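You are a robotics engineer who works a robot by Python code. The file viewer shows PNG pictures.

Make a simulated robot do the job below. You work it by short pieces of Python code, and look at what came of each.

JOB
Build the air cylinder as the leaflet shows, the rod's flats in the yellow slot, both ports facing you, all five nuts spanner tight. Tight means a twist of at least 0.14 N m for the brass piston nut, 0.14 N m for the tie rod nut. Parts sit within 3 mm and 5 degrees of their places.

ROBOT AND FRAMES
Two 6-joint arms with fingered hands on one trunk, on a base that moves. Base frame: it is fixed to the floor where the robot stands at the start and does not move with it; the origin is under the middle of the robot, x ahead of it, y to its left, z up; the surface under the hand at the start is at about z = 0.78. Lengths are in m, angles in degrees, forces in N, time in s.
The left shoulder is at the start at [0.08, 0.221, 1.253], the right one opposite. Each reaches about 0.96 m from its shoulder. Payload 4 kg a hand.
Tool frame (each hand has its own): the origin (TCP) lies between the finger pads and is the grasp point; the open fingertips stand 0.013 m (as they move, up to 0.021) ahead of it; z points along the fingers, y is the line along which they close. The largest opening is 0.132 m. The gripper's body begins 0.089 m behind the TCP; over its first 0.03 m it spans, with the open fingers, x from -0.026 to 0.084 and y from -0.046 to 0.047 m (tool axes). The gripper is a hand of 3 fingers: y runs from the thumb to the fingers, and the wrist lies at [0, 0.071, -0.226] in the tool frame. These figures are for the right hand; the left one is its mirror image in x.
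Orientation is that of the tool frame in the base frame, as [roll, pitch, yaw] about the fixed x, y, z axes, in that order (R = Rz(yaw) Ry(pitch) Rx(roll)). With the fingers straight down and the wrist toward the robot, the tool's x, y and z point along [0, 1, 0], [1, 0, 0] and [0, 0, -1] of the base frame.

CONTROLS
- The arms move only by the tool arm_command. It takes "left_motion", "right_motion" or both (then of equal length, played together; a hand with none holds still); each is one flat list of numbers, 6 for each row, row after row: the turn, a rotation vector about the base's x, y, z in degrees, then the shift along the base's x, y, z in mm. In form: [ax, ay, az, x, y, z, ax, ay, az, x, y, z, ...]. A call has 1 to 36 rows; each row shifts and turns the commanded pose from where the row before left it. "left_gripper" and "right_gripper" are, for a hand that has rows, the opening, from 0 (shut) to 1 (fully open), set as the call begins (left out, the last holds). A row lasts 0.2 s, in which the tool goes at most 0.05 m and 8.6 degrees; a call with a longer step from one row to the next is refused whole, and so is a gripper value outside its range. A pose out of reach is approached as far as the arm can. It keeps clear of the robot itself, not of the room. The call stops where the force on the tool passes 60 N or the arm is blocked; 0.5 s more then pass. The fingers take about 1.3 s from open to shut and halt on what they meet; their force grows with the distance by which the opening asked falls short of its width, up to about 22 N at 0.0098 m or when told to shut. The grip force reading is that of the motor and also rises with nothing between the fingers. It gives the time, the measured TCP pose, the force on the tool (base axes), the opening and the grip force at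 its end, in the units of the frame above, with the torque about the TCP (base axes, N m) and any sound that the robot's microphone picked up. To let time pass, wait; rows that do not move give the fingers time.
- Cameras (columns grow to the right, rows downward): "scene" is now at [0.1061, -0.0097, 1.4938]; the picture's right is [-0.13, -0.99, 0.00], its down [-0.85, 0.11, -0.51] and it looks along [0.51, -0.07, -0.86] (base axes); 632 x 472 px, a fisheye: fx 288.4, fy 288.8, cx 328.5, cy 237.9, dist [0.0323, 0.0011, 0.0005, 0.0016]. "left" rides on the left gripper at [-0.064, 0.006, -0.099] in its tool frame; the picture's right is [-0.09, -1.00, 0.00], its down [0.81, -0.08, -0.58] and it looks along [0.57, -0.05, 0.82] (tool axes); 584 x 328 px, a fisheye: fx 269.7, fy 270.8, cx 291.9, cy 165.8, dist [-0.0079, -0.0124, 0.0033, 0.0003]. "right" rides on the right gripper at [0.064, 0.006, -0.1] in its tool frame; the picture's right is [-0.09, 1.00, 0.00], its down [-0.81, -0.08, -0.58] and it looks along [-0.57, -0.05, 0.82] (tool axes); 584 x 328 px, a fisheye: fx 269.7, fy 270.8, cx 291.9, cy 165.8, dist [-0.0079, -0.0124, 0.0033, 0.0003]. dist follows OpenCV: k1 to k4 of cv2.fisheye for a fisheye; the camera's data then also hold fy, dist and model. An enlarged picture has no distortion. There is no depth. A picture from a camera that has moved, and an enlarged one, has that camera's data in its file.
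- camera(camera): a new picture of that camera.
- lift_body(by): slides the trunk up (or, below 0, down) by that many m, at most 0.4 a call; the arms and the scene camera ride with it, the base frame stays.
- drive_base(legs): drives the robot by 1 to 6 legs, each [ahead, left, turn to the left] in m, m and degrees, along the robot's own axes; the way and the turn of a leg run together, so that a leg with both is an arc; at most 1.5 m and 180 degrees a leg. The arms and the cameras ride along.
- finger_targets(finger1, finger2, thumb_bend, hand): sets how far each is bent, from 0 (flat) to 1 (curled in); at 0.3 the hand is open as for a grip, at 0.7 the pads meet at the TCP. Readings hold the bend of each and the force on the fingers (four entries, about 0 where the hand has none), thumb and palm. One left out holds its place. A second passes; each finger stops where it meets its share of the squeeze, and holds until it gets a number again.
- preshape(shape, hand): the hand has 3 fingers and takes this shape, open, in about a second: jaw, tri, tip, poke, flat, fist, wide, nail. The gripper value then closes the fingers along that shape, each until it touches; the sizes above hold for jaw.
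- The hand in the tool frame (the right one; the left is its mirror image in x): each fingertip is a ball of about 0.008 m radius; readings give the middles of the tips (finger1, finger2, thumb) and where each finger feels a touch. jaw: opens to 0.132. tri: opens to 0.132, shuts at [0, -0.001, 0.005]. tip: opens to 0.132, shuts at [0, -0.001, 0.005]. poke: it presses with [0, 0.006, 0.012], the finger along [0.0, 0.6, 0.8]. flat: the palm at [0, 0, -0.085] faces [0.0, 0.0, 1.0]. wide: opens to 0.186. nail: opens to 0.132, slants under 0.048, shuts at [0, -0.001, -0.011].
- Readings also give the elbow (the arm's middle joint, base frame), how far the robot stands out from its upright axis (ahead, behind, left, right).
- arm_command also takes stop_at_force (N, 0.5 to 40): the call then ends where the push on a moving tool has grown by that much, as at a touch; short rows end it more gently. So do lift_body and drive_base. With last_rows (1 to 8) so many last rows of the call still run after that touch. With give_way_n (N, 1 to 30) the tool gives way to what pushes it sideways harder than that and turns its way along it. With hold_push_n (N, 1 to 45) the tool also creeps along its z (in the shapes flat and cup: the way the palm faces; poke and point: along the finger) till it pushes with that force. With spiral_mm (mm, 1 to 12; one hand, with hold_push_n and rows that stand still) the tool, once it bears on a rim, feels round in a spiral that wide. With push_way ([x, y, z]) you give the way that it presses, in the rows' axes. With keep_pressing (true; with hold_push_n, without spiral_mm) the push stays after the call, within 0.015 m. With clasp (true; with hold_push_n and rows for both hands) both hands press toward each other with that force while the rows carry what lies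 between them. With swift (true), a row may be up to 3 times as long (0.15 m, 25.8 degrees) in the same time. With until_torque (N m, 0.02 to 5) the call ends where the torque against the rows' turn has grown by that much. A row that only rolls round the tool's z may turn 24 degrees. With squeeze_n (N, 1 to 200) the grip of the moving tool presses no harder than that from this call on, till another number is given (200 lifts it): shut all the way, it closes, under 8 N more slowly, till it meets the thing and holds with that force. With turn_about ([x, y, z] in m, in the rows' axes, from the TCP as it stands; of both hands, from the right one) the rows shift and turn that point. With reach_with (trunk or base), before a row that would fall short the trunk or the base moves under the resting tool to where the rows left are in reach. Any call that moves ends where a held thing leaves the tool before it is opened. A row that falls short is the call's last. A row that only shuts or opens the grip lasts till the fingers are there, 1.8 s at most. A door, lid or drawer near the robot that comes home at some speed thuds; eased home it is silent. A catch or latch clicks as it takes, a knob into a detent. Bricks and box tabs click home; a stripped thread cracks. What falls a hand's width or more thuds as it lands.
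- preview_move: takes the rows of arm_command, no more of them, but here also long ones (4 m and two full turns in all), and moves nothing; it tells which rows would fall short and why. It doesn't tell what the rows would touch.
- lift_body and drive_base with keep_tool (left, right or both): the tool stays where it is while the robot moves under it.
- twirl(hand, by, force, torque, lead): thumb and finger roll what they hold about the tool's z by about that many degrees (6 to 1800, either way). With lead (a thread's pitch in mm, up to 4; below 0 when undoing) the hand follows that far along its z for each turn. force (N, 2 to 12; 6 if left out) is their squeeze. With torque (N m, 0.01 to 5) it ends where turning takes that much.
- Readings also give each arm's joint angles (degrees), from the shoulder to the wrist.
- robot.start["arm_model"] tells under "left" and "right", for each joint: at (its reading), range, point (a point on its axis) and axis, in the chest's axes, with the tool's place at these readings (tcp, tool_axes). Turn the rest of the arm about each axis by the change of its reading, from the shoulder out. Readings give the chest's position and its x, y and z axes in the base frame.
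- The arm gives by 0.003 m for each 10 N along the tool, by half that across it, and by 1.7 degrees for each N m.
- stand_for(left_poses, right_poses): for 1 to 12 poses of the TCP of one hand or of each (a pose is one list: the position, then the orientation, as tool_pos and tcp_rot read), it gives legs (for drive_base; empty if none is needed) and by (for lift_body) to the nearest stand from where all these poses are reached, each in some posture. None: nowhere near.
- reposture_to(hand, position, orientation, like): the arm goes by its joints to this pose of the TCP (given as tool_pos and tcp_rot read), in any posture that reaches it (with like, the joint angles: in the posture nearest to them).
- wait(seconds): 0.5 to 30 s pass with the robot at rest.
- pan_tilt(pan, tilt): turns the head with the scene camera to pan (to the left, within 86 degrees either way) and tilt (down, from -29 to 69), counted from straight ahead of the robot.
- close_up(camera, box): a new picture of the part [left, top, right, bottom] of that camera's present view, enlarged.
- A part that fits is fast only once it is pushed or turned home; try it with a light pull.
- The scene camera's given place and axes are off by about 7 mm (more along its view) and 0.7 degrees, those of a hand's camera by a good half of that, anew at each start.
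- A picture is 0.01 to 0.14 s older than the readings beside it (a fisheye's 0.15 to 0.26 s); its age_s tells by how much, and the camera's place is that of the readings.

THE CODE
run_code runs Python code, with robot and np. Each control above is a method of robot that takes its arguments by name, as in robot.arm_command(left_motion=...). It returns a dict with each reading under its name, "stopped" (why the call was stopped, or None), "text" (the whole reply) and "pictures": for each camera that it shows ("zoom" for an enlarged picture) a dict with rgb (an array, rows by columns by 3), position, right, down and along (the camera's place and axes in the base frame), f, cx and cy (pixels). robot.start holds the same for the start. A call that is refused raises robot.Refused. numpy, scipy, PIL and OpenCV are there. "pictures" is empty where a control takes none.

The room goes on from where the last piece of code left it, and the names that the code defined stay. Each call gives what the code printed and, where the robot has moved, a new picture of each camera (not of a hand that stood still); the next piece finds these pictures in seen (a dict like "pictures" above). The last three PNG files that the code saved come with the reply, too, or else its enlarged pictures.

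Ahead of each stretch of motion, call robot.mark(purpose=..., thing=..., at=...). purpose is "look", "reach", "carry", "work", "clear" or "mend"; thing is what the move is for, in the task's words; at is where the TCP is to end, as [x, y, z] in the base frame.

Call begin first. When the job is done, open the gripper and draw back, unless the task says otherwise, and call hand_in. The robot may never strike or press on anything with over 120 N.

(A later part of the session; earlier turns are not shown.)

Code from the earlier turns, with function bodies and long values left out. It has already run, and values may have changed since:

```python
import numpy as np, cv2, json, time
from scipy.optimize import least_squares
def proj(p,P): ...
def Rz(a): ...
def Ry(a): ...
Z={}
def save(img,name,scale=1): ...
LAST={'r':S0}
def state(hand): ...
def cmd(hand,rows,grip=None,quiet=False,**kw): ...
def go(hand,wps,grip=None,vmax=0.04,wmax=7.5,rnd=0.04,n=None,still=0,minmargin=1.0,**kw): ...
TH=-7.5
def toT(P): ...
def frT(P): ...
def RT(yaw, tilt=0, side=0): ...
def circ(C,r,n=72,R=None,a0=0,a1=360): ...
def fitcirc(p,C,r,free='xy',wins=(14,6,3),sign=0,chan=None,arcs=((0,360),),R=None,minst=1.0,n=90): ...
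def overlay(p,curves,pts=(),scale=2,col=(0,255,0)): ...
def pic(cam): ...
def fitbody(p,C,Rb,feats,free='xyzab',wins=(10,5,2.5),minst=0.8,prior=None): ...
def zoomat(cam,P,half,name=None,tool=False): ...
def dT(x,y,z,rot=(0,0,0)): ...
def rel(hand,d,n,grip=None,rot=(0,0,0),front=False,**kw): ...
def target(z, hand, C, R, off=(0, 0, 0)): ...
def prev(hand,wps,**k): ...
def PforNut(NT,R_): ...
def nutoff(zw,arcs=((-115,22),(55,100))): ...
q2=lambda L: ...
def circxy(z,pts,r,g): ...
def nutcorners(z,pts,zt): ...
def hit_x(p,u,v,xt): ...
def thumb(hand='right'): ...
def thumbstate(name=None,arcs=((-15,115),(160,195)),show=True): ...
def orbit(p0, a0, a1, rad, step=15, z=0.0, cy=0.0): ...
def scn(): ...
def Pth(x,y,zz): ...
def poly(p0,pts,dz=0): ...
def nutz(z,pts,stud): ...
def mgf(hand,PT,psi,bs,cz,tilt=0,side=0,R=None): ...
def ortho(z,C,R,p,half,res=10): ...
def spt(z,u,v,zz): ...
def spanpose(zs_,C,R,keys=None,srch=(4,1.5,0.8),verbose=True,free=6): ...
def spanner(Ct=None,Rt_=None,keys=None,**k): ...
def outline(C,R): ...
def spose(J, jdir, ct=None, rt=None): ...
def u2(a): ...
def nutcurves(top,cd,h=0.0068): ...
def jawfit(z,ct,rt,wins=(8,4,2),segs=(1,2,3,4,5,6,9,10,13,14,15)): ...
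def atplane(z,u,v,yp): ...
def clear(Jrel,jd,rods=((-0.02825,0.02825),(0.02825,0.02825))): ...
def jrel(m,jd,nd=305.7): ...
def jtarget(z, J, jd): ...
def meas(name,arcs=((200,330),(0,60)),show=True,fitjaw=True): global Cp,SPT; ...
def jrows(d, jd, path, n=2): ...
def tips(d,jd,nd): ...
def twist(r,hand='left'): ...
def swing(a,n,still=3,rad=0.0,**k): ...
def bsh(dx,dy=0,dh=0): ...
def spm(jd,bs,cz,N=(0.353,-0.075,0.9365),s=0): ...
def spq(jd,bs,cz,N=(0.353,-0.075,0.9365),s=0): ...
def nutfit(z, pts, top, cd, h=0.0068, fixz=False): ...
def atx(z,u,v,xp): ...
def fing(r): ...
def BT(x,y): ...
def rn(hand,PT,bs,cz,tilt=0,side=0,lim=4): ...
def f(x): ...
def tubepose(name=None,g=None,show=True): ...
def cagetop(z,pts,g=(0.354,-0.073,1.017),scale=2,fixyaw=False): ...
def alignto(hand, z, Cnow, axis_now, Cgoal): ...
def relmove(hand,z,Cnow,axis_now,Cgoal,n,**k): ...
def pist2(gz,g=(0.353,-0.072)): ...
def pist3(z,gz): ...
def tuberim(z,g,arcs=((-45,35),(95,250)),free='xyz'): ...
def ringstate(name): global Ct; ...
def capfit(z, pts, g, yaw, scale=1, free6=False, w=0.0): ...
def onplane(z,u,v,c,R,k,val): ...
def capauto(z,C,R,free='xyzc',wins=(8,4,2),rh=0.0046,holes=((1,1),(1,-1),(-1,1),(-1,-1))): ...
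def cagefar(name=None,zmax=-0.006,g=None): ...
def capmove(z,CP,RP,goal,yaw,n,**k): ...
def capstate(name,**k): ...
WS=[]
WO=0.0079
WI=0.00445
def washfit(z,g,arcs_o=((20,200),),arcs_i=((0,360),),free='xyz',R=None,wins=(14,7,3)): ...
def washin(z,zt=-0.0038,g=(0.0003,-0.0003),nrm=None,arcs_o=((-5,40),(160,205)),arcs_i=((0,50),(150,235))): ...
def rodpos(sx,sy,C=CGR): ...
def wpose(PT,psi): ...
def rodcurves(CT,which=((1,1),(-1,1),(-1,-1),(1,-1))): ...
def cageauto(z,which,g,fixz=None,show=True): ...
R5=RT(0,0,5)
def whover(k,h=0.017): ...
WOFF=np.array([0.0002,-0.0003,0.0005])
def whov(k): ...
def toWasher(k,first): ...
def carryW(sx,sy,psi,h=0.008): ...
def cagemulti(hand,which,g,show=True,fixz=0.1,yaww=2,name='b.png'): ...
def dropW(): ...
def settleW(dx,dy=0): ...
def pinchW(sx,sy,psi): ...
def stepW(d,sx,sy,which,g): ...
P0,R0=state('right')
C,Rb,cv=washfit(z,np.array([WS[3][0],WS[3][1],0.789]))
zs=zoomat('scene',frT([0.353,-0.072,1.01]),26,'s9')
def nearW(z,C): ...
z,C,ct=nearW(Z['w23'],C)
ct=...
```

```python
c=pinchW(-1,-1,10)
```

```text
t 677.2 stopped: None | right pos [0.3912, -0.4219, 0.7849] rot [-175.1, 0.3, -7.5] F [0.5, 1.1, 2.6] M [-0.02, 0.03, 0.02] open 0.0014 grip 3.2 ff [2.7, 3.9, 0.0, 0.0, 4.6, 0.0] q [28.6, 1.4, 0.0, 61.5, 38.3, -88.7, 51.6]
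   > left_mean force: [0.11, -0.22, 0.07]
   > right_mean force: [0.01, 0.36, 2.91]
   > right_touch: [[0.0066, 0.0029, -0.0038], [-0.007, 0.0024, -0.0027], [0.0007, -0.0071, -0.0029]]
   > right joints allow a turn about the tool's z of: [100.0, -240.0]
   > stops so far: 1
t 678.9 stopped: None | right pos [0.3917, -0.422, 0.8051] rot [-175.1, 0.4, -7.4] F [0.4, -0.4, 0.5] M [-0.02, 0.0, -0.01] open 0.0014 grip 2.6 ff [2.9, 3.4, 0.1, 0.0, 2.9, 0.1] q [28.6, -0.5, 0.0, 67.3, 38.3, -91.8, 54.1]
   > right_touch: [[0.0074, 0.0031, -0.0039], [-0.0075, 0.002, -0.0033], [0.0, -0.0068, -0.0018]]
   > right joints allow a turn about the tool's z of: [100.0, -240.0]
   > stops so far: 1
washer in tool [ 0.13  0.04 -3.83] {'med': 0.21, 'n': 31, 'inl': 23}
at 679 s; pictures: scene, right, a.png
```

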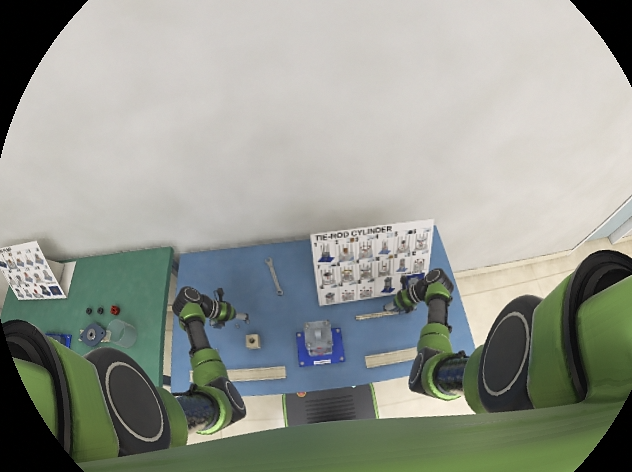

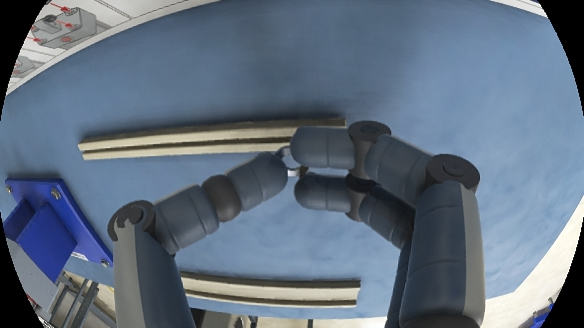

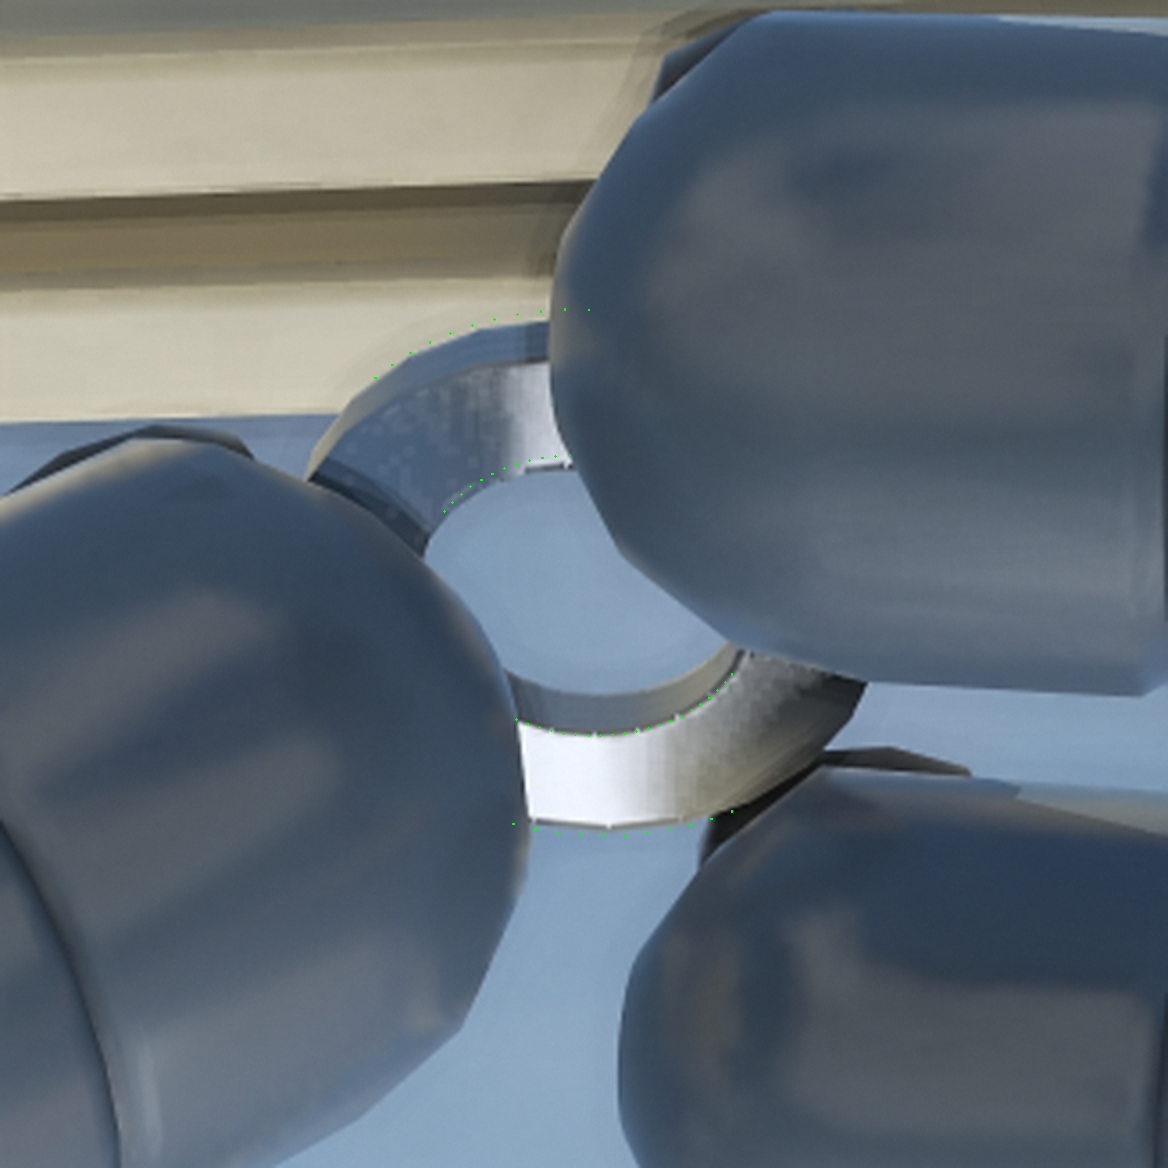

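```python
wt=np.array([0.0,0.0,-0.0038]); CG2=(0.3518+0.0022,-0.0721-0.0012,1.0175)
r=carryW(-1,-1,10,h=0.006)
CG2=(0.3522,-0.0721,1.0172)
z=zoomat('right',[0.012,-0.015,0.005],130,'w19',tool=True)
c,nrm,cv=washin(z)
save(overlay(z,rodcurves(CG2)+list(cv)),'a.png')
```

```text
((np.float64(2.6), np.float64(7.0), array([-29., -25.,   0., 126.,  42., -85., 111.])), 19, 'every row is in reach')
t 683.1 stopped: None | right pos [0.3091, -0.1428, 1.0201] rot [-175.0, -0.3, 2.1] F [0.2, -0.6, 0.1] M [-0.04, 0.02, -0.02] open 0.0014 grip 3.2 ff [2.5, 2.6, 0.1, 0.1, 2.2, 0.1] q [-29.4, -25.1, 0.0, 125.9, 41.8, -83.9, 111.6]
   > right_touch: [[0.0069, 0.0024, -0.0048], [-0.0074, 0.0033, -0.0026], [0.0001, -0.0061, -0.0021]]
   > right joints allow a turn about the tool's z of: [50.0, -40.0]
   > stops so far: 1
washer in tool [ 0.45  0.07 -3.83] {'med': 0.58, 'n': 50, 'inl': 38}
at 683 s; pictures: scene, right, a.png
```

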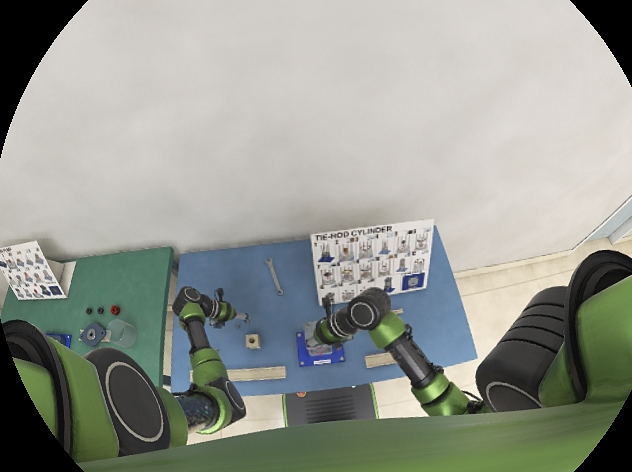

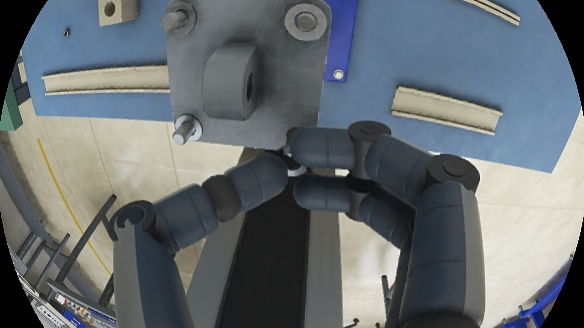

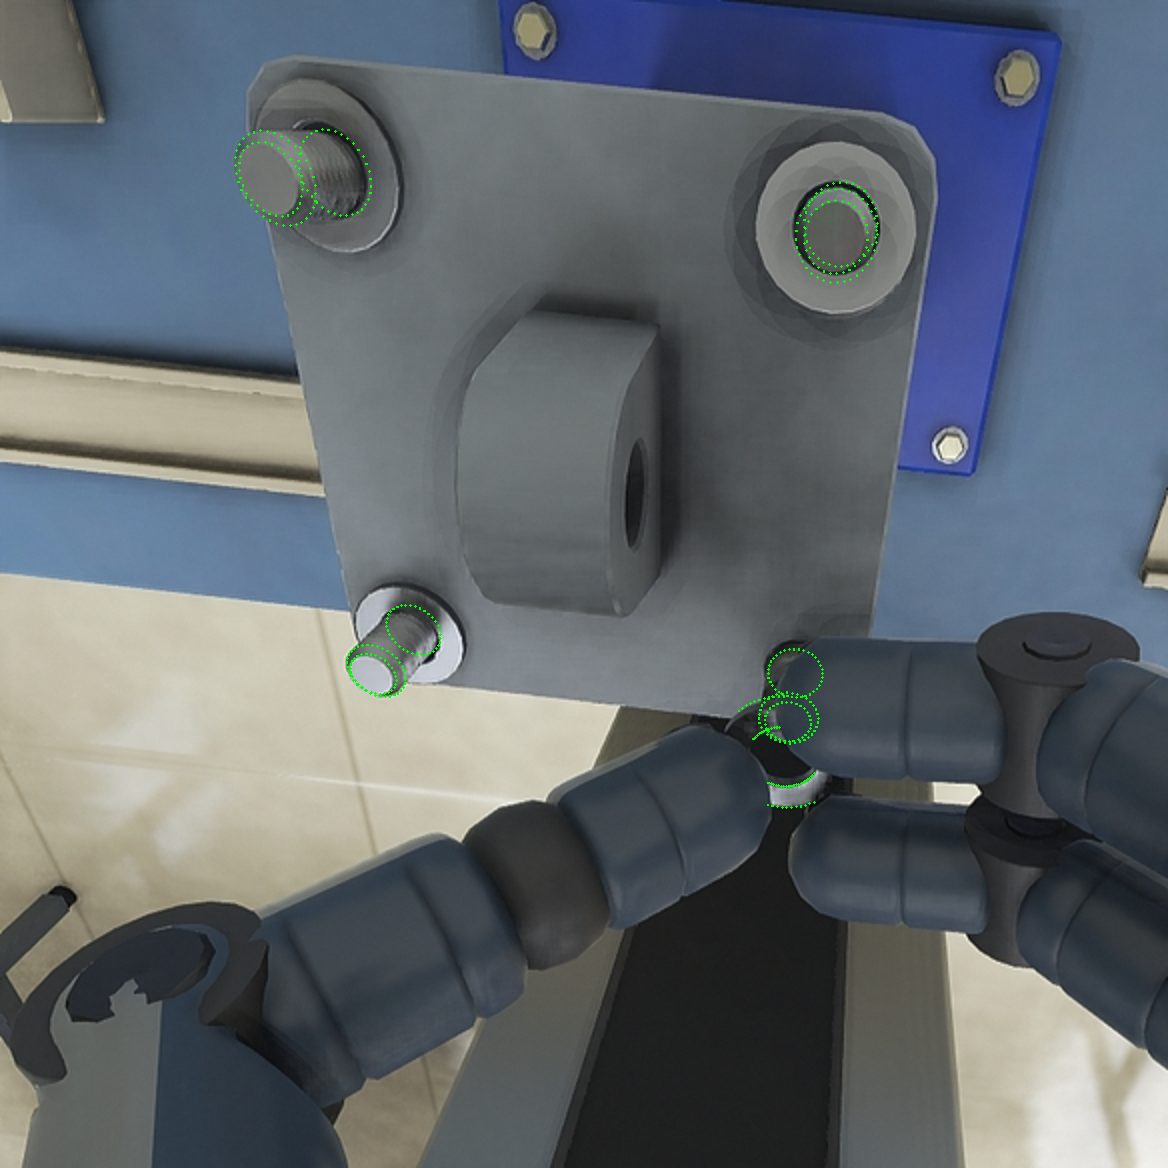

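```python
def cagemulti(hand,which,g,show=True,fixz=0.1,yaww=2,name='b.png',wins=(16,8,4)):
    obs=[];ims=[]
    for sx,sy in which:
        T=frT(rodpos(sx,sy,g)); z=zoomat(hand,T,24)
        C,rr,i=fitcirc(z,T,0.00296,free='xy',wins=wins,sign=0,minst=0.4)
        C,rr,i=fitcirc(z,C,0.00296,free='xyr',wins=(5,3),sign=0,minst=0.4)
        obs.append((z,proj(z,C),sx,sy)); ims.append(overlay(z,[circ(C,rr,40)],scale=1))
        if show: print((sx,sy),toT(C),round(rr*1000,2),i)
    g0=frT(g)
    def f(x):
        return np.concatenate([(proj(z,g0+x[:3]/1000+Rz(TH+x[3])@np.array([sx*0.02825,sy*0.02825,0]))-uv)*800/z['f'] for z,uv,sx,sy in obs]+[[(x[3]+0.35)*yaww,x[2]*fixz]])
    s=least_squares(f,np.zeros(4)); c=toT(g0+s.x[:3]/1000); print('cage',c,'yaw',s.x[3].round(2),'res',np.abs(s.fun).max().round(2))
    H=max(i.shape[0] for i in ims); save(np.hstack([np.pad(i,((0,H-i.shape[0]),(0,0),(0,0))) for i in ims]),name)
    return c
g=cagemulti('right',[(1,1),(-1,1),(1,-1)],CG2)
P,R=z['tool']; W=P+R@np.array([0.0002,0,-0.0038])
print(toT(frT(rodpos(-1,-1,g))-W)*1000)
```

```text
(1, 1) [ 0.3805 -0.0437  1.0172] 2.97 {'rms': 0.31, 'n': 85, 'inl': 80}
(-1, 1) [ 0.3238 -0.0433  1.0172] 2.98 {'rms': 0.26, 'n': 89, 'inl': 81}
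(1, -1) [ 0.3803 -0.1003  1.0172] 2.97 {'rms': 0.48, 'n': 90, 'inl': 84}
cage [ 0.3522 -0.072   1.0176] yaw -0.27 res 0.28
[ 0.3944  0.1975 -7.7371]
at 683 s; pictures: b.png
```

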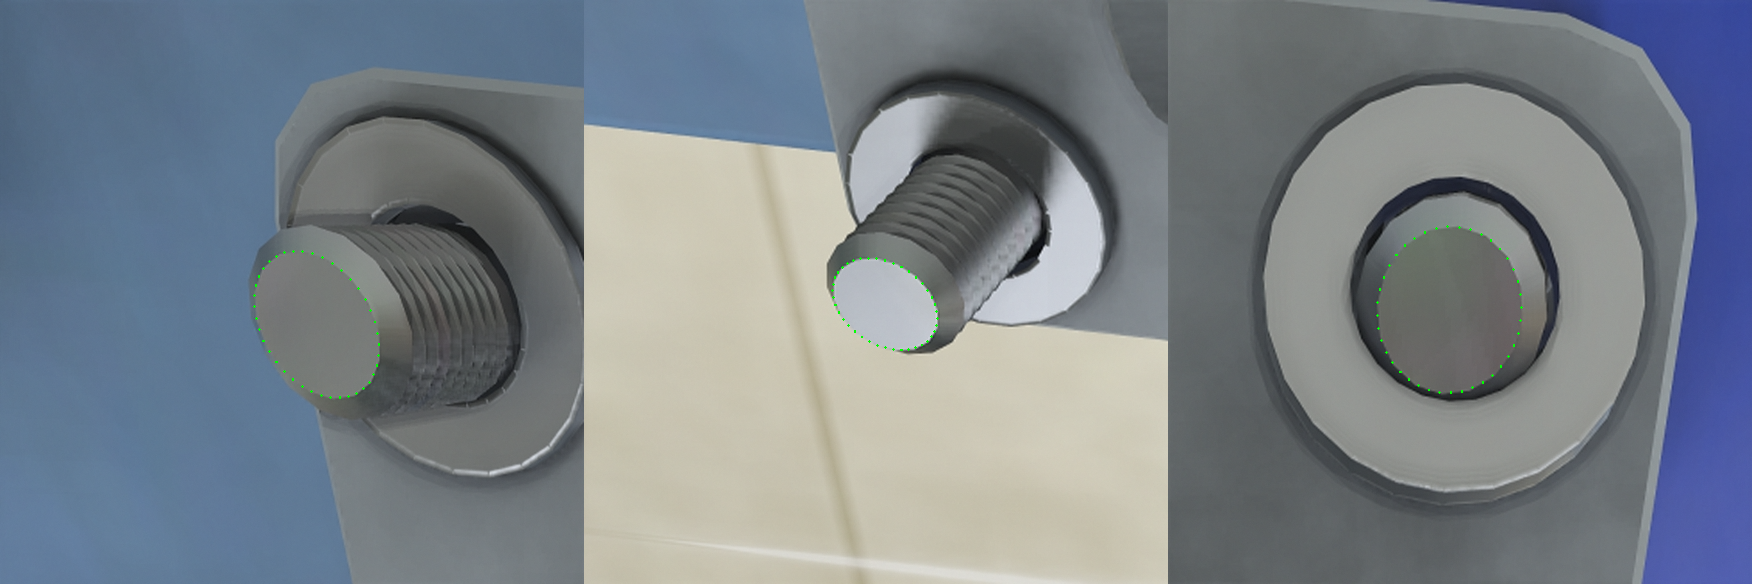

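```python
rows=dT(0.4,0.2,-2)+dT(0,0,-2)+dT(0,0,-1.2)*3+dT(0,0,-0.9)
r=cmd('right',rows,stop_at_force=2.0)
z=zoomat('right',[0,0,-0.003],25,'w22',tool=True)
save(z['rgb'],'a.png',1)
z=zoomat('right',frT(rodpos(1,-1,g)),28,'w24'); save(z['rgb'],'b.png',2)
```

```text
t 684.5 stopped: None | right pos [0.309, -0.1414, 1.013] rot [-175.2, -0.2, 2.2] F [-1.0, -0.7, 0.3] M [-0.01, 0.0, -0.01] open 0.0014 grip 3.1 ff [2.5, 3.4, 0.0, 0.0, 2.6, 0.1] q [-29.3, -25.0, 0.0, 124.6, 41.9, -83.1, 110.7]
   > right_touch: [[0.0073, 0.0036, -0.0041], [-0.0069, 0.003, -0.0029], [-0.0001, -0.0074, -0.0021]]
   > right joints allow a turn about the tool's z of: [50.0, -40.0]
   > stops so far: 1
at 685 s; pictures: scene, right, a.png, b.png
```

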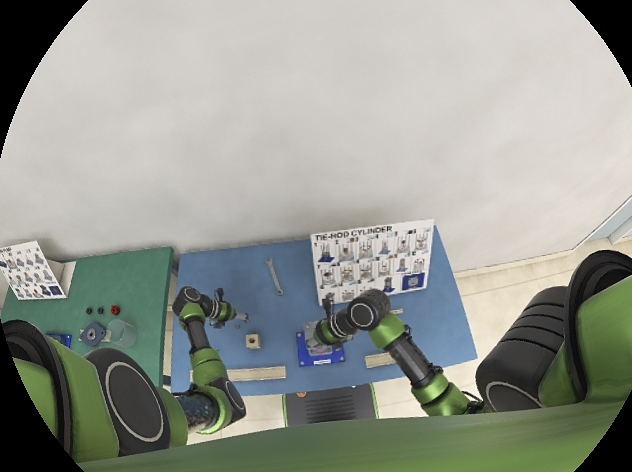

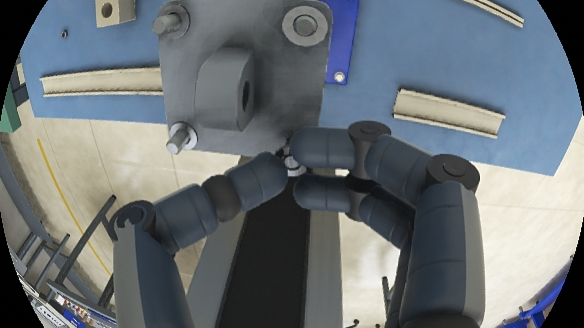

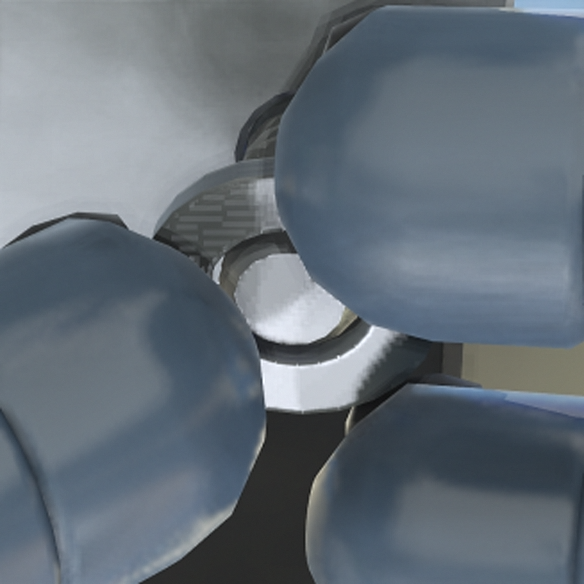

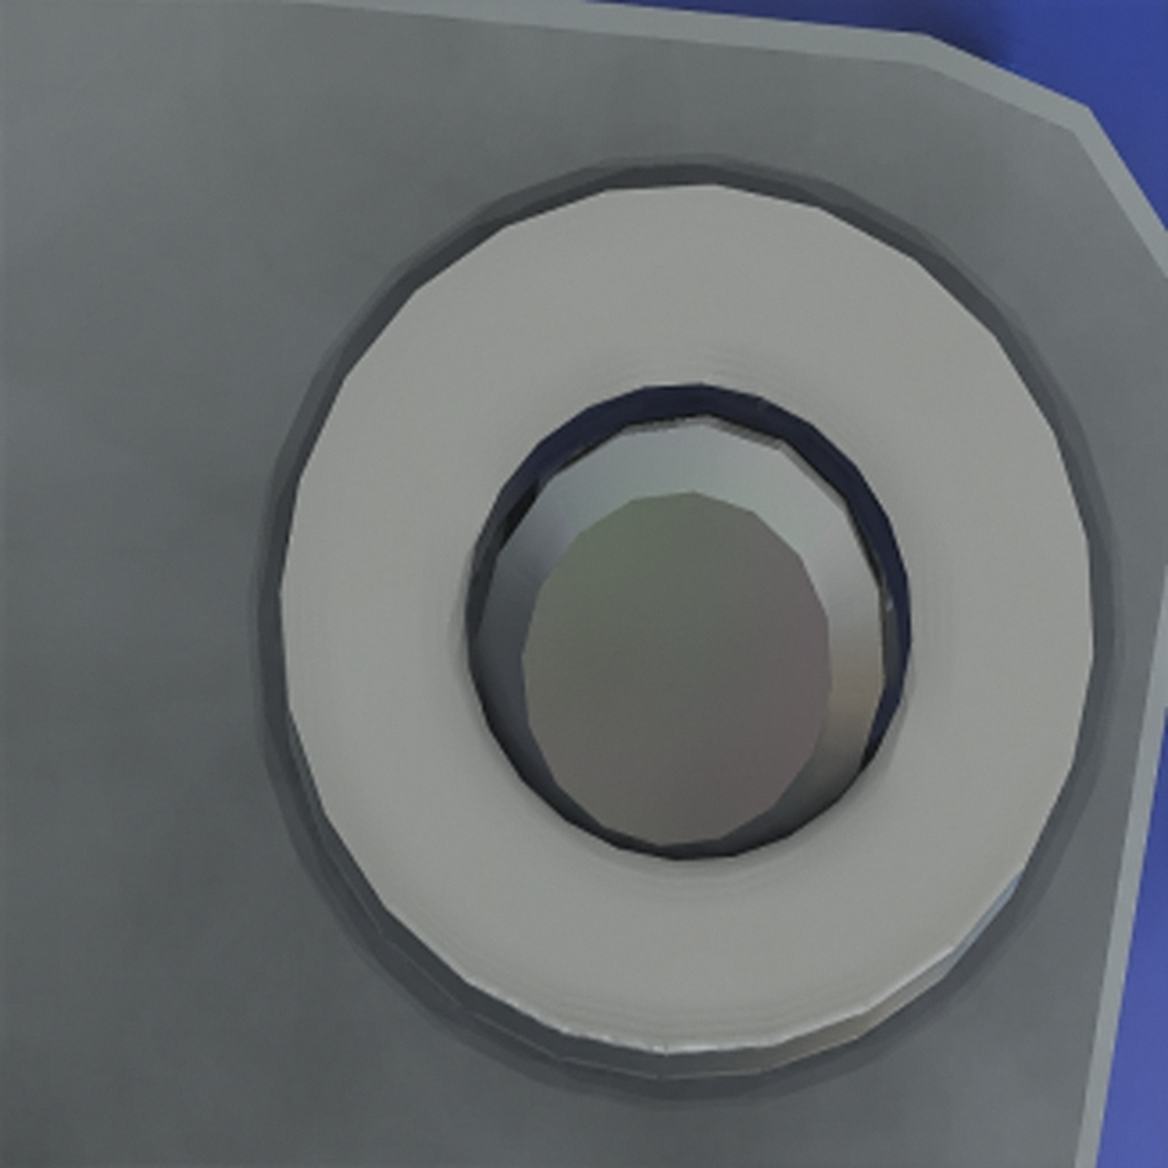

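```python
r=cmd('right',dT(0,0,-0.6),stop_at_force=2.0)
r=dropW()
z=zoomat('right',frT(rodpos(1,-1,g)),28,'w25'); save(z['rgb'],'a.png',2)
```

```text
t 685.0 stopped: None | right pos [0.3113, -0.1432, 1.0108] rot [-175.1, -0.2, 2.1] F [-0.3, 1.1, 0.7] M [0.01, 0.01, 0.0] open 0.0014 grip 3.4 ff [2.4, 2.8, 0.0, 0.0, 2.7, 0.1] q [-29.2, -25.1, 0.0, 124.5, 42.0, -82.9, 110.5]
   > right_touch: [[0.0075, 0.0027, -0.0043], [-0.0074, 0.0027, -0.0035], [-0.0001, -0.0067, -0.0022]]
   > right joints allow a turn about the tool's z of: [50.0, -40.0]
   > stops so far: 1
t 687.4 stopped: None | right pos [0.3111, -0.1418, 1.0293] rot [-175.1, -0.2, 2.1] F [-0.1, -0.3, 0.1] M [-0.02, 0.0, 0.01] open 0.0138 grip 0.1 ff [0.0, 0.0, 0.0, 0.2, 0.0, 0.1] q [-29.3, -24.9, 0.0, 127.1, 41.7, -85.0, 112.5]
   > right joints allow a turn about the tool's z of: [50.0, -40.0]
   > stops so far: 1
at 687 s; pictures: scene, right, b.png, a.png
```

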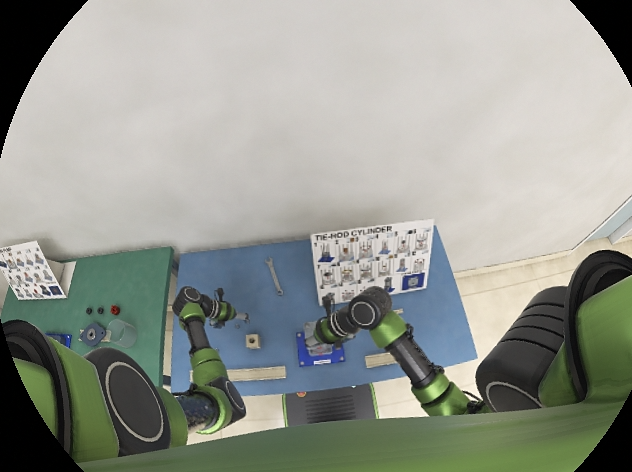

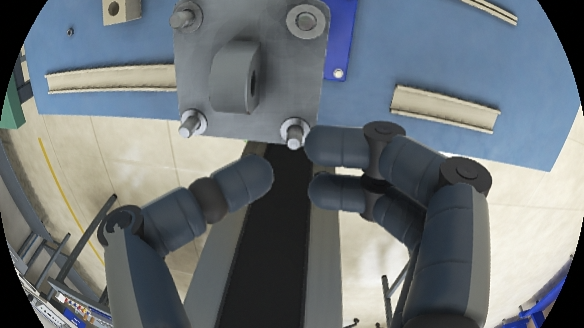

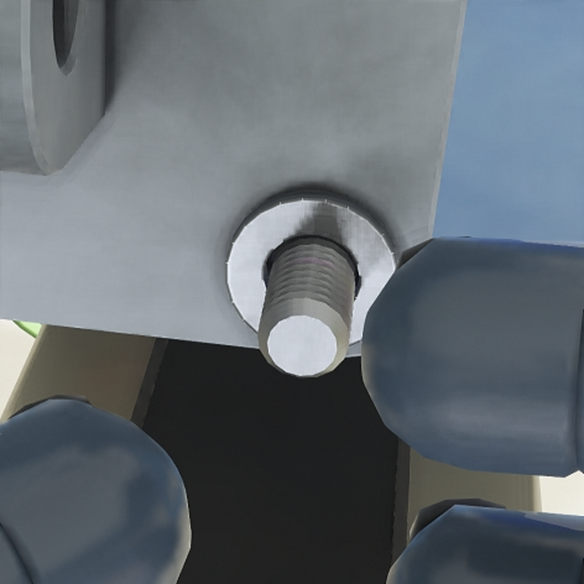

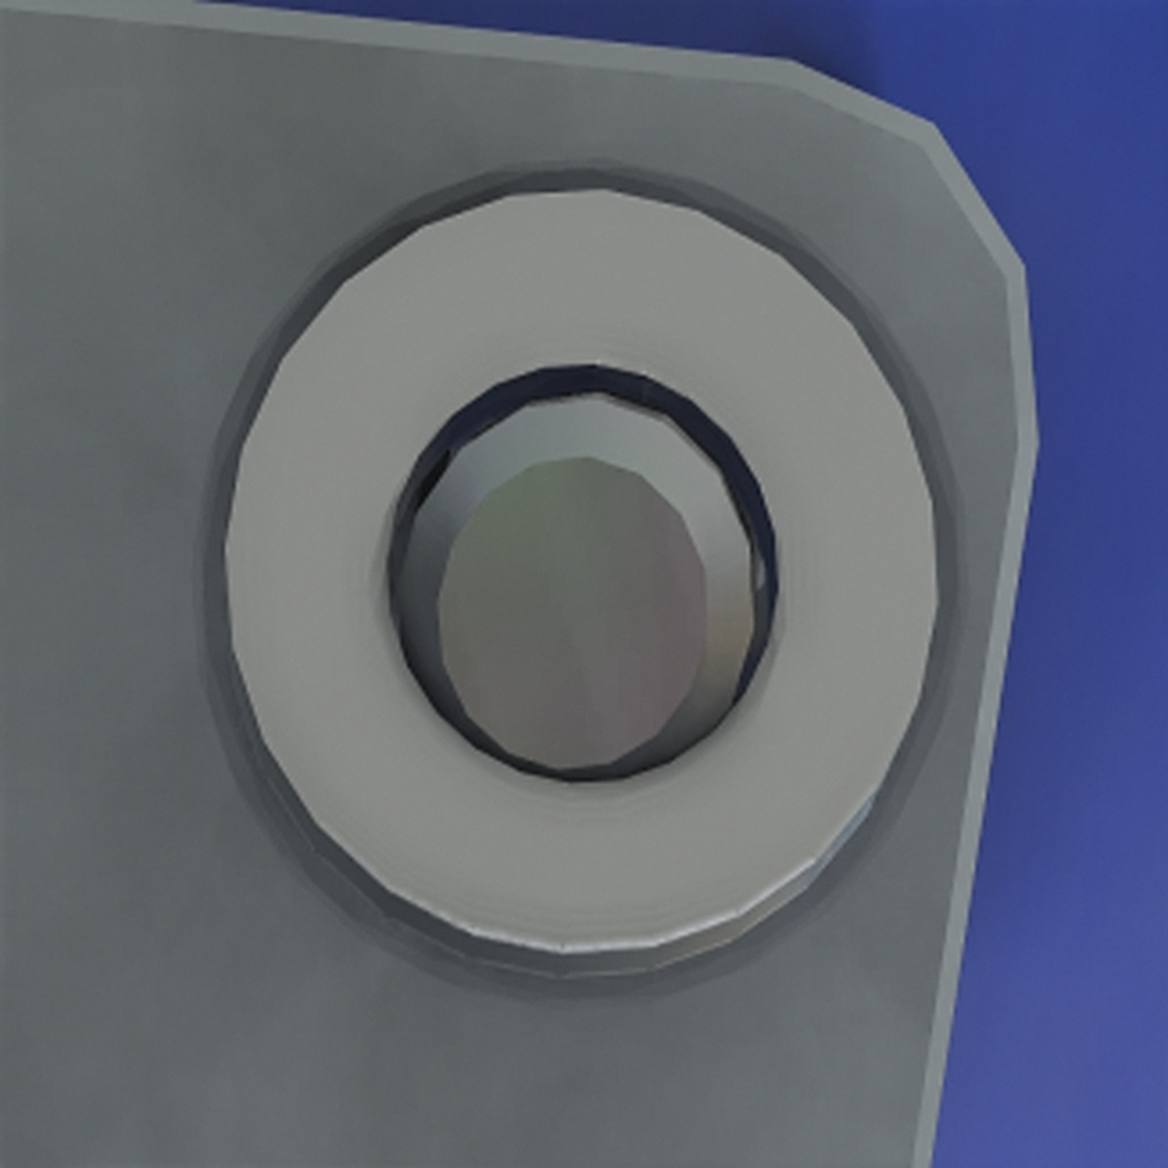

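```python
ft=np.array(LAST['r']['right_fingertips']); print(ft)
f=[dict(z=0,r=WO,arcs=((0,360),),sign=-1),dict(z=0,r=WI,arcs=((0,360),),sign=1)]
T=frT(rodpos(1,-1,g))
C,Rb,i,cv=fitbody(z,T+frT([0.0005,0,-0.002]),Rz(TH)@Ry(20),f,free='xy',wins=(20,10))
C,Rb,i,cv=fitbody(z,C,Rb,f,free='xyzab',wins=(8,4,2.5)); print(toT(C-T)*1000,toT(Rb[:,2]),i)
mid=(ft[0]+ft[1])/2
Rg=RT(0,0,3); Pg=T+[0,0,0.00875+0.004]-Rg@mid
Pg=Pg+(state('right')[0]-z['tool'][0])
print(toT(Pg),toT(Pg+Rg@ft[2]))
robot.mark(purpose='mend',thing='washer',at=[float(x) for x in Pg-[0,0,0.009]])
P0,R0=state('right')
wps=[(P0+frT([0.008,0,0.012]),None),(Pg+[0,0,0.02],Rg),(Pg,Rg)]
print(prev('right',wps,vmax=0.02,rnd=0.01))
r=go('right',wps,vmax=0.02,rnd=0.01)
z=zoomat('right',[0,0.008,0.0],60,'w26',tool=True); save(z['rgb'],'a.png',2)
g=cagemulti('right',[(1,1),(-1,1),(-1,-1)],g)
P,R=z['tool']; print('rod - mid',toT(frT(rodpos(1,-1,g))-(P+R@mid))*1000)
```

```text
[[ 0.0126  0.0147 -0.0104]
 [-0.013   0.0156 -0.0114]
 [-0.0001 -0.0154 -0.0114]]
[ 0.6254 -0.1032 -0.9072] [ 0.393  -0.0661  0.9171] {'med': 0.52, 'n': 139, 'inl': 99}
[ 0.3836 -0.0845  1.0204] [ 0.3835 -0.0697  1.0326]
((np.float64(19.6), np.float64(2.9), array([-29., -17.,   0., 120.,  37., -82., 121.])), 6, 'every row is in reach')
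t 689.1 stopped: None | right pos [0.3689, -0.1348, 1.0199] rot [-176.9, 0.0, -7.3] F [-0.3, -1.4, 0.0] M [0.04, 0.04, -0.03] open 0.0138 grip 0.0 ff [0.1, 0.0, 0.0, 0.1, 0.0, 0.1] q [-28.7, -17.2, 0.0, 120.7, 37.4, -81.4, 120.4]
   > right joints allow a turn about the tool's z of: [40.0, -50.0]
   > stops so far: 1
(1, 1) [ 0.3811 -0.0451  1.0176] 2.95 {'rms': 0.23, 'n': 90, 'inl': 90}
(-1, 1) [ 0.3247 -0.0448  1.0176] 2.95 {'rms': 0.23, 'n': 90, 'inl': 90}
(-1, -1) [ 0.3244 -0.1011  1.0176] 2.96 {'rms': 0.23, 'n': 88, 'inl': 85}
cage [ 0.3525 -0.073   1.0173] yaw -0.32 res 0.09
rod - mid [ -0.3742  -0.3975 -14.1874]
at 689 s; pictures: scene, right, a.png, b.png
```

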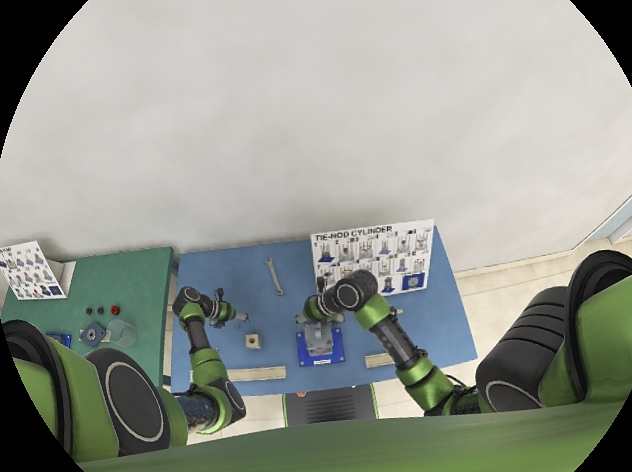

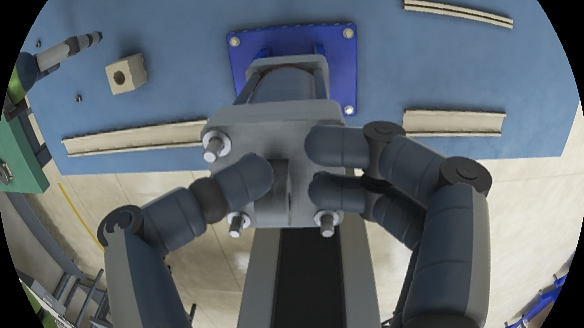

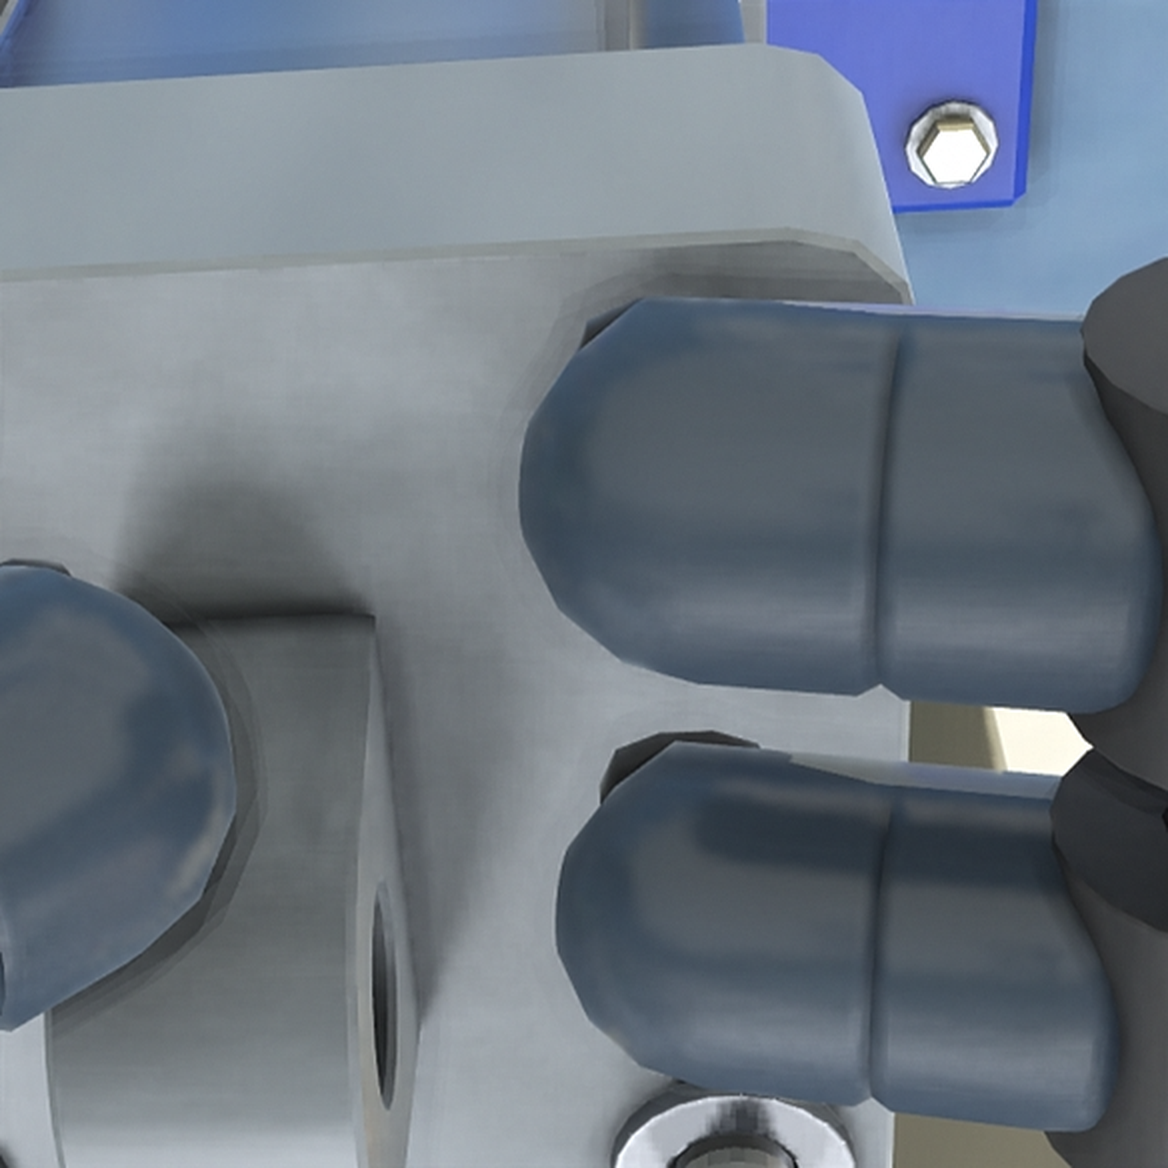

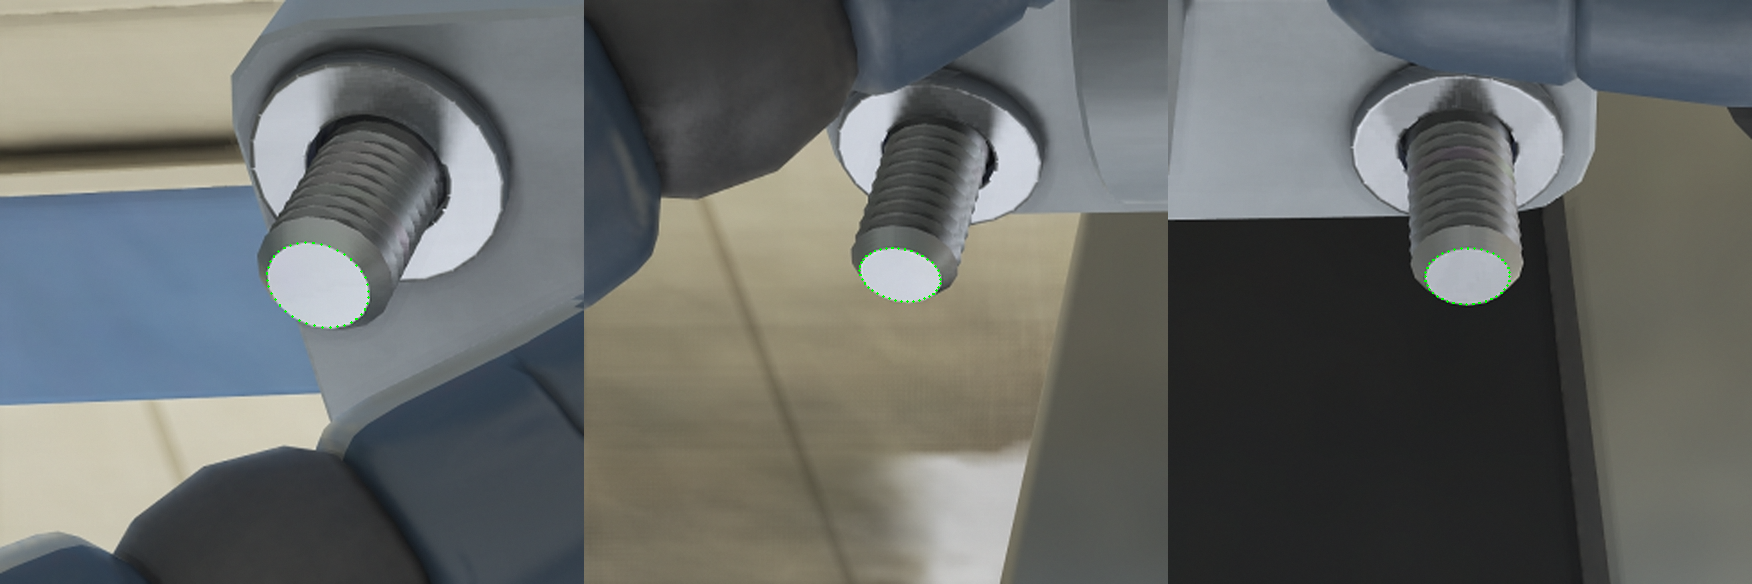

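```python
r=cmd('right',dT(-0.3,-0.3,-2.5)+dT(0,0,-2)+dT(0,0,-1.5)*4,stop_at_force=2.0)
zs=zoomat('scene',frT(rodpos(1,-1,g)),26,'s9'); save(zs['rgb'],'c.png',1)
z=zoomat('right',[0,0.012,0.0],40,'w26',tool=True); save(z['rgb'],'a.png',1)
```

```text
t 690.9 stopped: None | right pos [0.3693, -0.1335, 1.0102] rot [-176.8, 0.0, -7.3] F [-0.7, 0.8, 0.3] M [0.01, 0.03, 0.02] open 0.0138 grip 0.0 ff [0.1, 0.0, 0.1, 0.1, 0.0, 0.0] q [-28.7, -17.5, 0.0, 119.2, 37.6, -80.0, 119.2]
   > right joints allow a turn about the tool's z of: [40.0, -50.0]
   > stops so far: 1
at 691 s; pictures: scene, right, c.png, a.png
```

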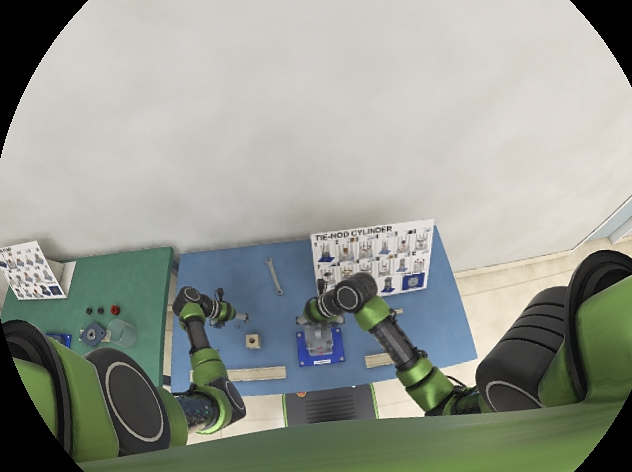

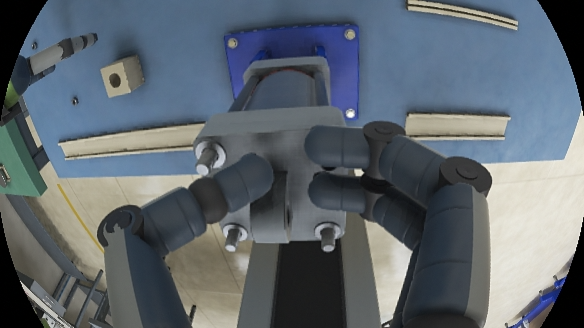

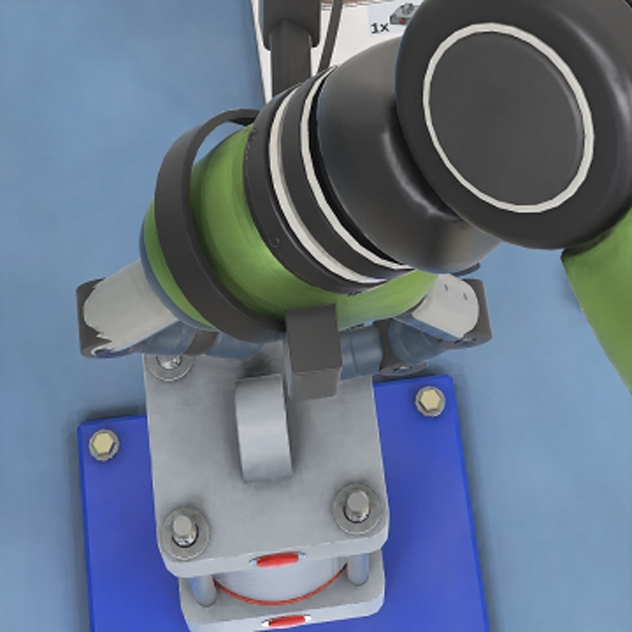

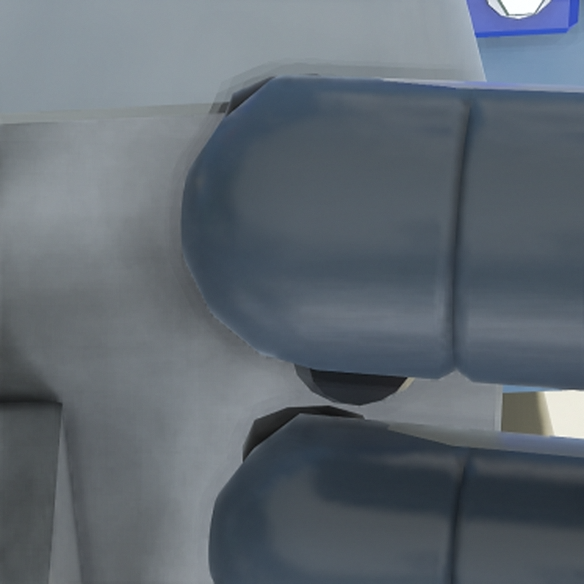

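```python
P0,R0=state('right')
Pg=frT([0.41,-0.27,1.06]); robot.mark(purpose='clear',thing='washer',at=[float(x) for x in Pg])
wps=[(P0+[0,0,0.022],None),(P0+frT([0.005,-0.03,0.045]),None),(Pg,RT(0))]
print(prev('right',wps,vmax=0.03,rnd=0.015))
r=go('right',wps,vmax=0.03,rnd=0.015)
zs=zoomat('scene',frT([0.353,-0.072,1.01]),26,'s9'); save(zs['rgb'],'c.png',2)
p=pic('left'); save(p['rgb'],'a.png',2)
print(list(Z.keys()))
```

```text
((np.float64(3.0), np.float64(5.6), array([   9.,  -16.,    0.,  127.,   43., -112.,   97.])), 9, 'every row is in reach')
t 693.3 stopped: None | right pos [0.3704, -0.324, 1.0601] rot [-179.7, 0.0, -7.4] F [0.4, 0.4, -0.3] M [0.01, 0.04, 0.02] open 0.0139 grip 0.0 ff [0.0, 0.0, 0.1, 0.0, 0.0, 0.1] q [10.4, -16.5, 0.0, 127.5, 43.4, -112.4, 96.3]
   > right joints allow a turn about the tool's z of: [70.0, 0.0]
   > stops so far: 1
['s0_fix', 's0_rod', 's0_cap', 's0_span', 's0_wash', 's0_oring', 's0_disc', 'l0_disc', 'l0_disc2', 'r0_fix270', 'r0_fix250', 's1_leafL', 's1_leafR', 's1_cap', 'l1_cap', 'r1_leaf', 's2_leafL', 's2_leafR', 's2_L', 's2_R', 'l2', 's2_tube', 's2_yel', 's2_fix', 's2_rod', 's3_L', 's3_R', 'l3_bush', 'l3_leaf', 's3_legR', 's3_legL', 's3_base', 'l3_col', 's3_leafTR', 'r3_wall', 's3_wall', 's3_wallL', 'r4_bush', 's4_leaf', 'r5_bush', 'r5_mag', 'r5_all', 'r5_stand', 's5_hand', 's5_leaf', 's5_fix', 'r6_bush', 'r6_mag', 'r6_leaf', 'r6_front', 's6_fix', 's6_R', 's6_L', 'r6_wall', 's7_wall', 's7_end', 's7_gap', 'r7_both', 'r7_mag', 'r7_bush', 'r7_wall', 'l7_fix', 'r8_mag', 'r8_bush', 'r8_th', 'r8_fi', 's9_gap', 'r9_mag', 'r10_mag', 'r11_mag', 'r12_oring', 'r12_brass', 'r12_bump', 'l12_hand', 'r13_oring', 'r13_brass', 'r13_rack', 'r13_cord', 'r14_bush', 'r15_bush', 'r16_bush', 'r17_fix', 'r17_spig', 's17_fix', 'l17_fix', 'l17_cap',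 'l17_rod', 'l17_yel', 'l17_span', 'r18_all', 'r18_spig', 'r18_BL', 'r18_BR', 's18', 'r19', 'r20', 'r21', 'r22', 'r23', 'r24_ring', 'r24_spig', 'r25', 'l26_rod', 'l26_top', 'l26_blk', 'r26_rod', 'l27', 'l27_top', 'l28_end', 'r28_end', 's28_end', 'l28', 'l29', 'r29', 'l30', 'l31', 'l32', 's40', 'l33', 'l34', 's41', 's42', 'l35', 'l36', 'l37', 'l38', 'l39', 'l40', 'l41', 's43', 'l42_slot', 'r42_bump', 'l42_A', 'r43', 'r44', 'r45', 'r46', 'r47', 'r48', 'r49', 'l50', 'l51', 'l52', 'l53', 'l54', 'l55', 'r50', 's56', 'r57', 'l57', 'r58', 'r59', 'r60', 'r61', 'r62', 'r63', 'r64', 'l64', 's64', 'l65', 'l66', 'l67', 'l68', 'l69', 'l70', 'l71', 'l72', 'l73', 'l74', 'l75', 'l76', 'l77', 'l78', 'l78_cap', 'l78_nut1', 'l79', 'l80', 'l81', 'l82', 'r82', 'r83', 'l83', 'l84_slot', 'l84_ring', 'l84_open', 's84', 'r85', 'r86', 'r87', 's87', 'r88', 'r89', 'r90', 'r91', 's92', 'r93', 'r94', 'r95', 'r96', 'r97', 'r98', 'r99', 'r100', 'r101', 'r102', 's102', 'r103', 'r104', 'r105', 's106', 'r107', 'r108', 'r109', 'r110', 's110', 'r111', 'r112', 'n10', 'n11', 'n12', 'n13', 'n14', 'n15', 'sp_jaw', 'sp_sh', 'cap_side', 'sp1', 'sp2', 'sp3', 'sp4', 'sp5', 'c1', 'c2', 'c3', 'c4', 'c5', 'c6', 'c7', 'c8', 'c9', 'c10', 'c11', 'c12', 'slot2', 'd1', 'd2', 'd3', 'd4', 'd5', 'tube1', 'tube2', 'tube3', 'tube4', 'tube5', 'tube5c', 'tube5p', 'tube6', 'tube7', 'tube8', 'tube9', 'tube10', 'tube10p', 'tube_side', 'tube_side2', 'ring2', 'ring2b', 'ring2c', 'ring2d', 'ring2e', 'ring2f', 'ring2g', 'ring2h', 'ring2i', 'ring2j', 'ring2k', 'ring2l', 'cap_s', 'cap1', 'cap2', 'cap3', 'cap3c', 'cap4', 'cap4c', 'cap5', 'cap5c', 'cap6', 'cap6c', 'cap7', 'cap7c', 'cap8', 'cap_side2', 'w1', 'wall', 'w2', 'w3', 'w4', 'w5', 'w6', 'w7', 'w8', 's8', 'w9', 'w10', 'w11', 'w12', 'w13', 'w14', 'w15', 'w16', 'w17', 'w18', 'w19', 'w20',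 'w21', 'w22', 'wd', 'w23', 's9', 'w24', 'w25', 'w26']
at 693 s; pictures: scene, right, c.png, a.png
```

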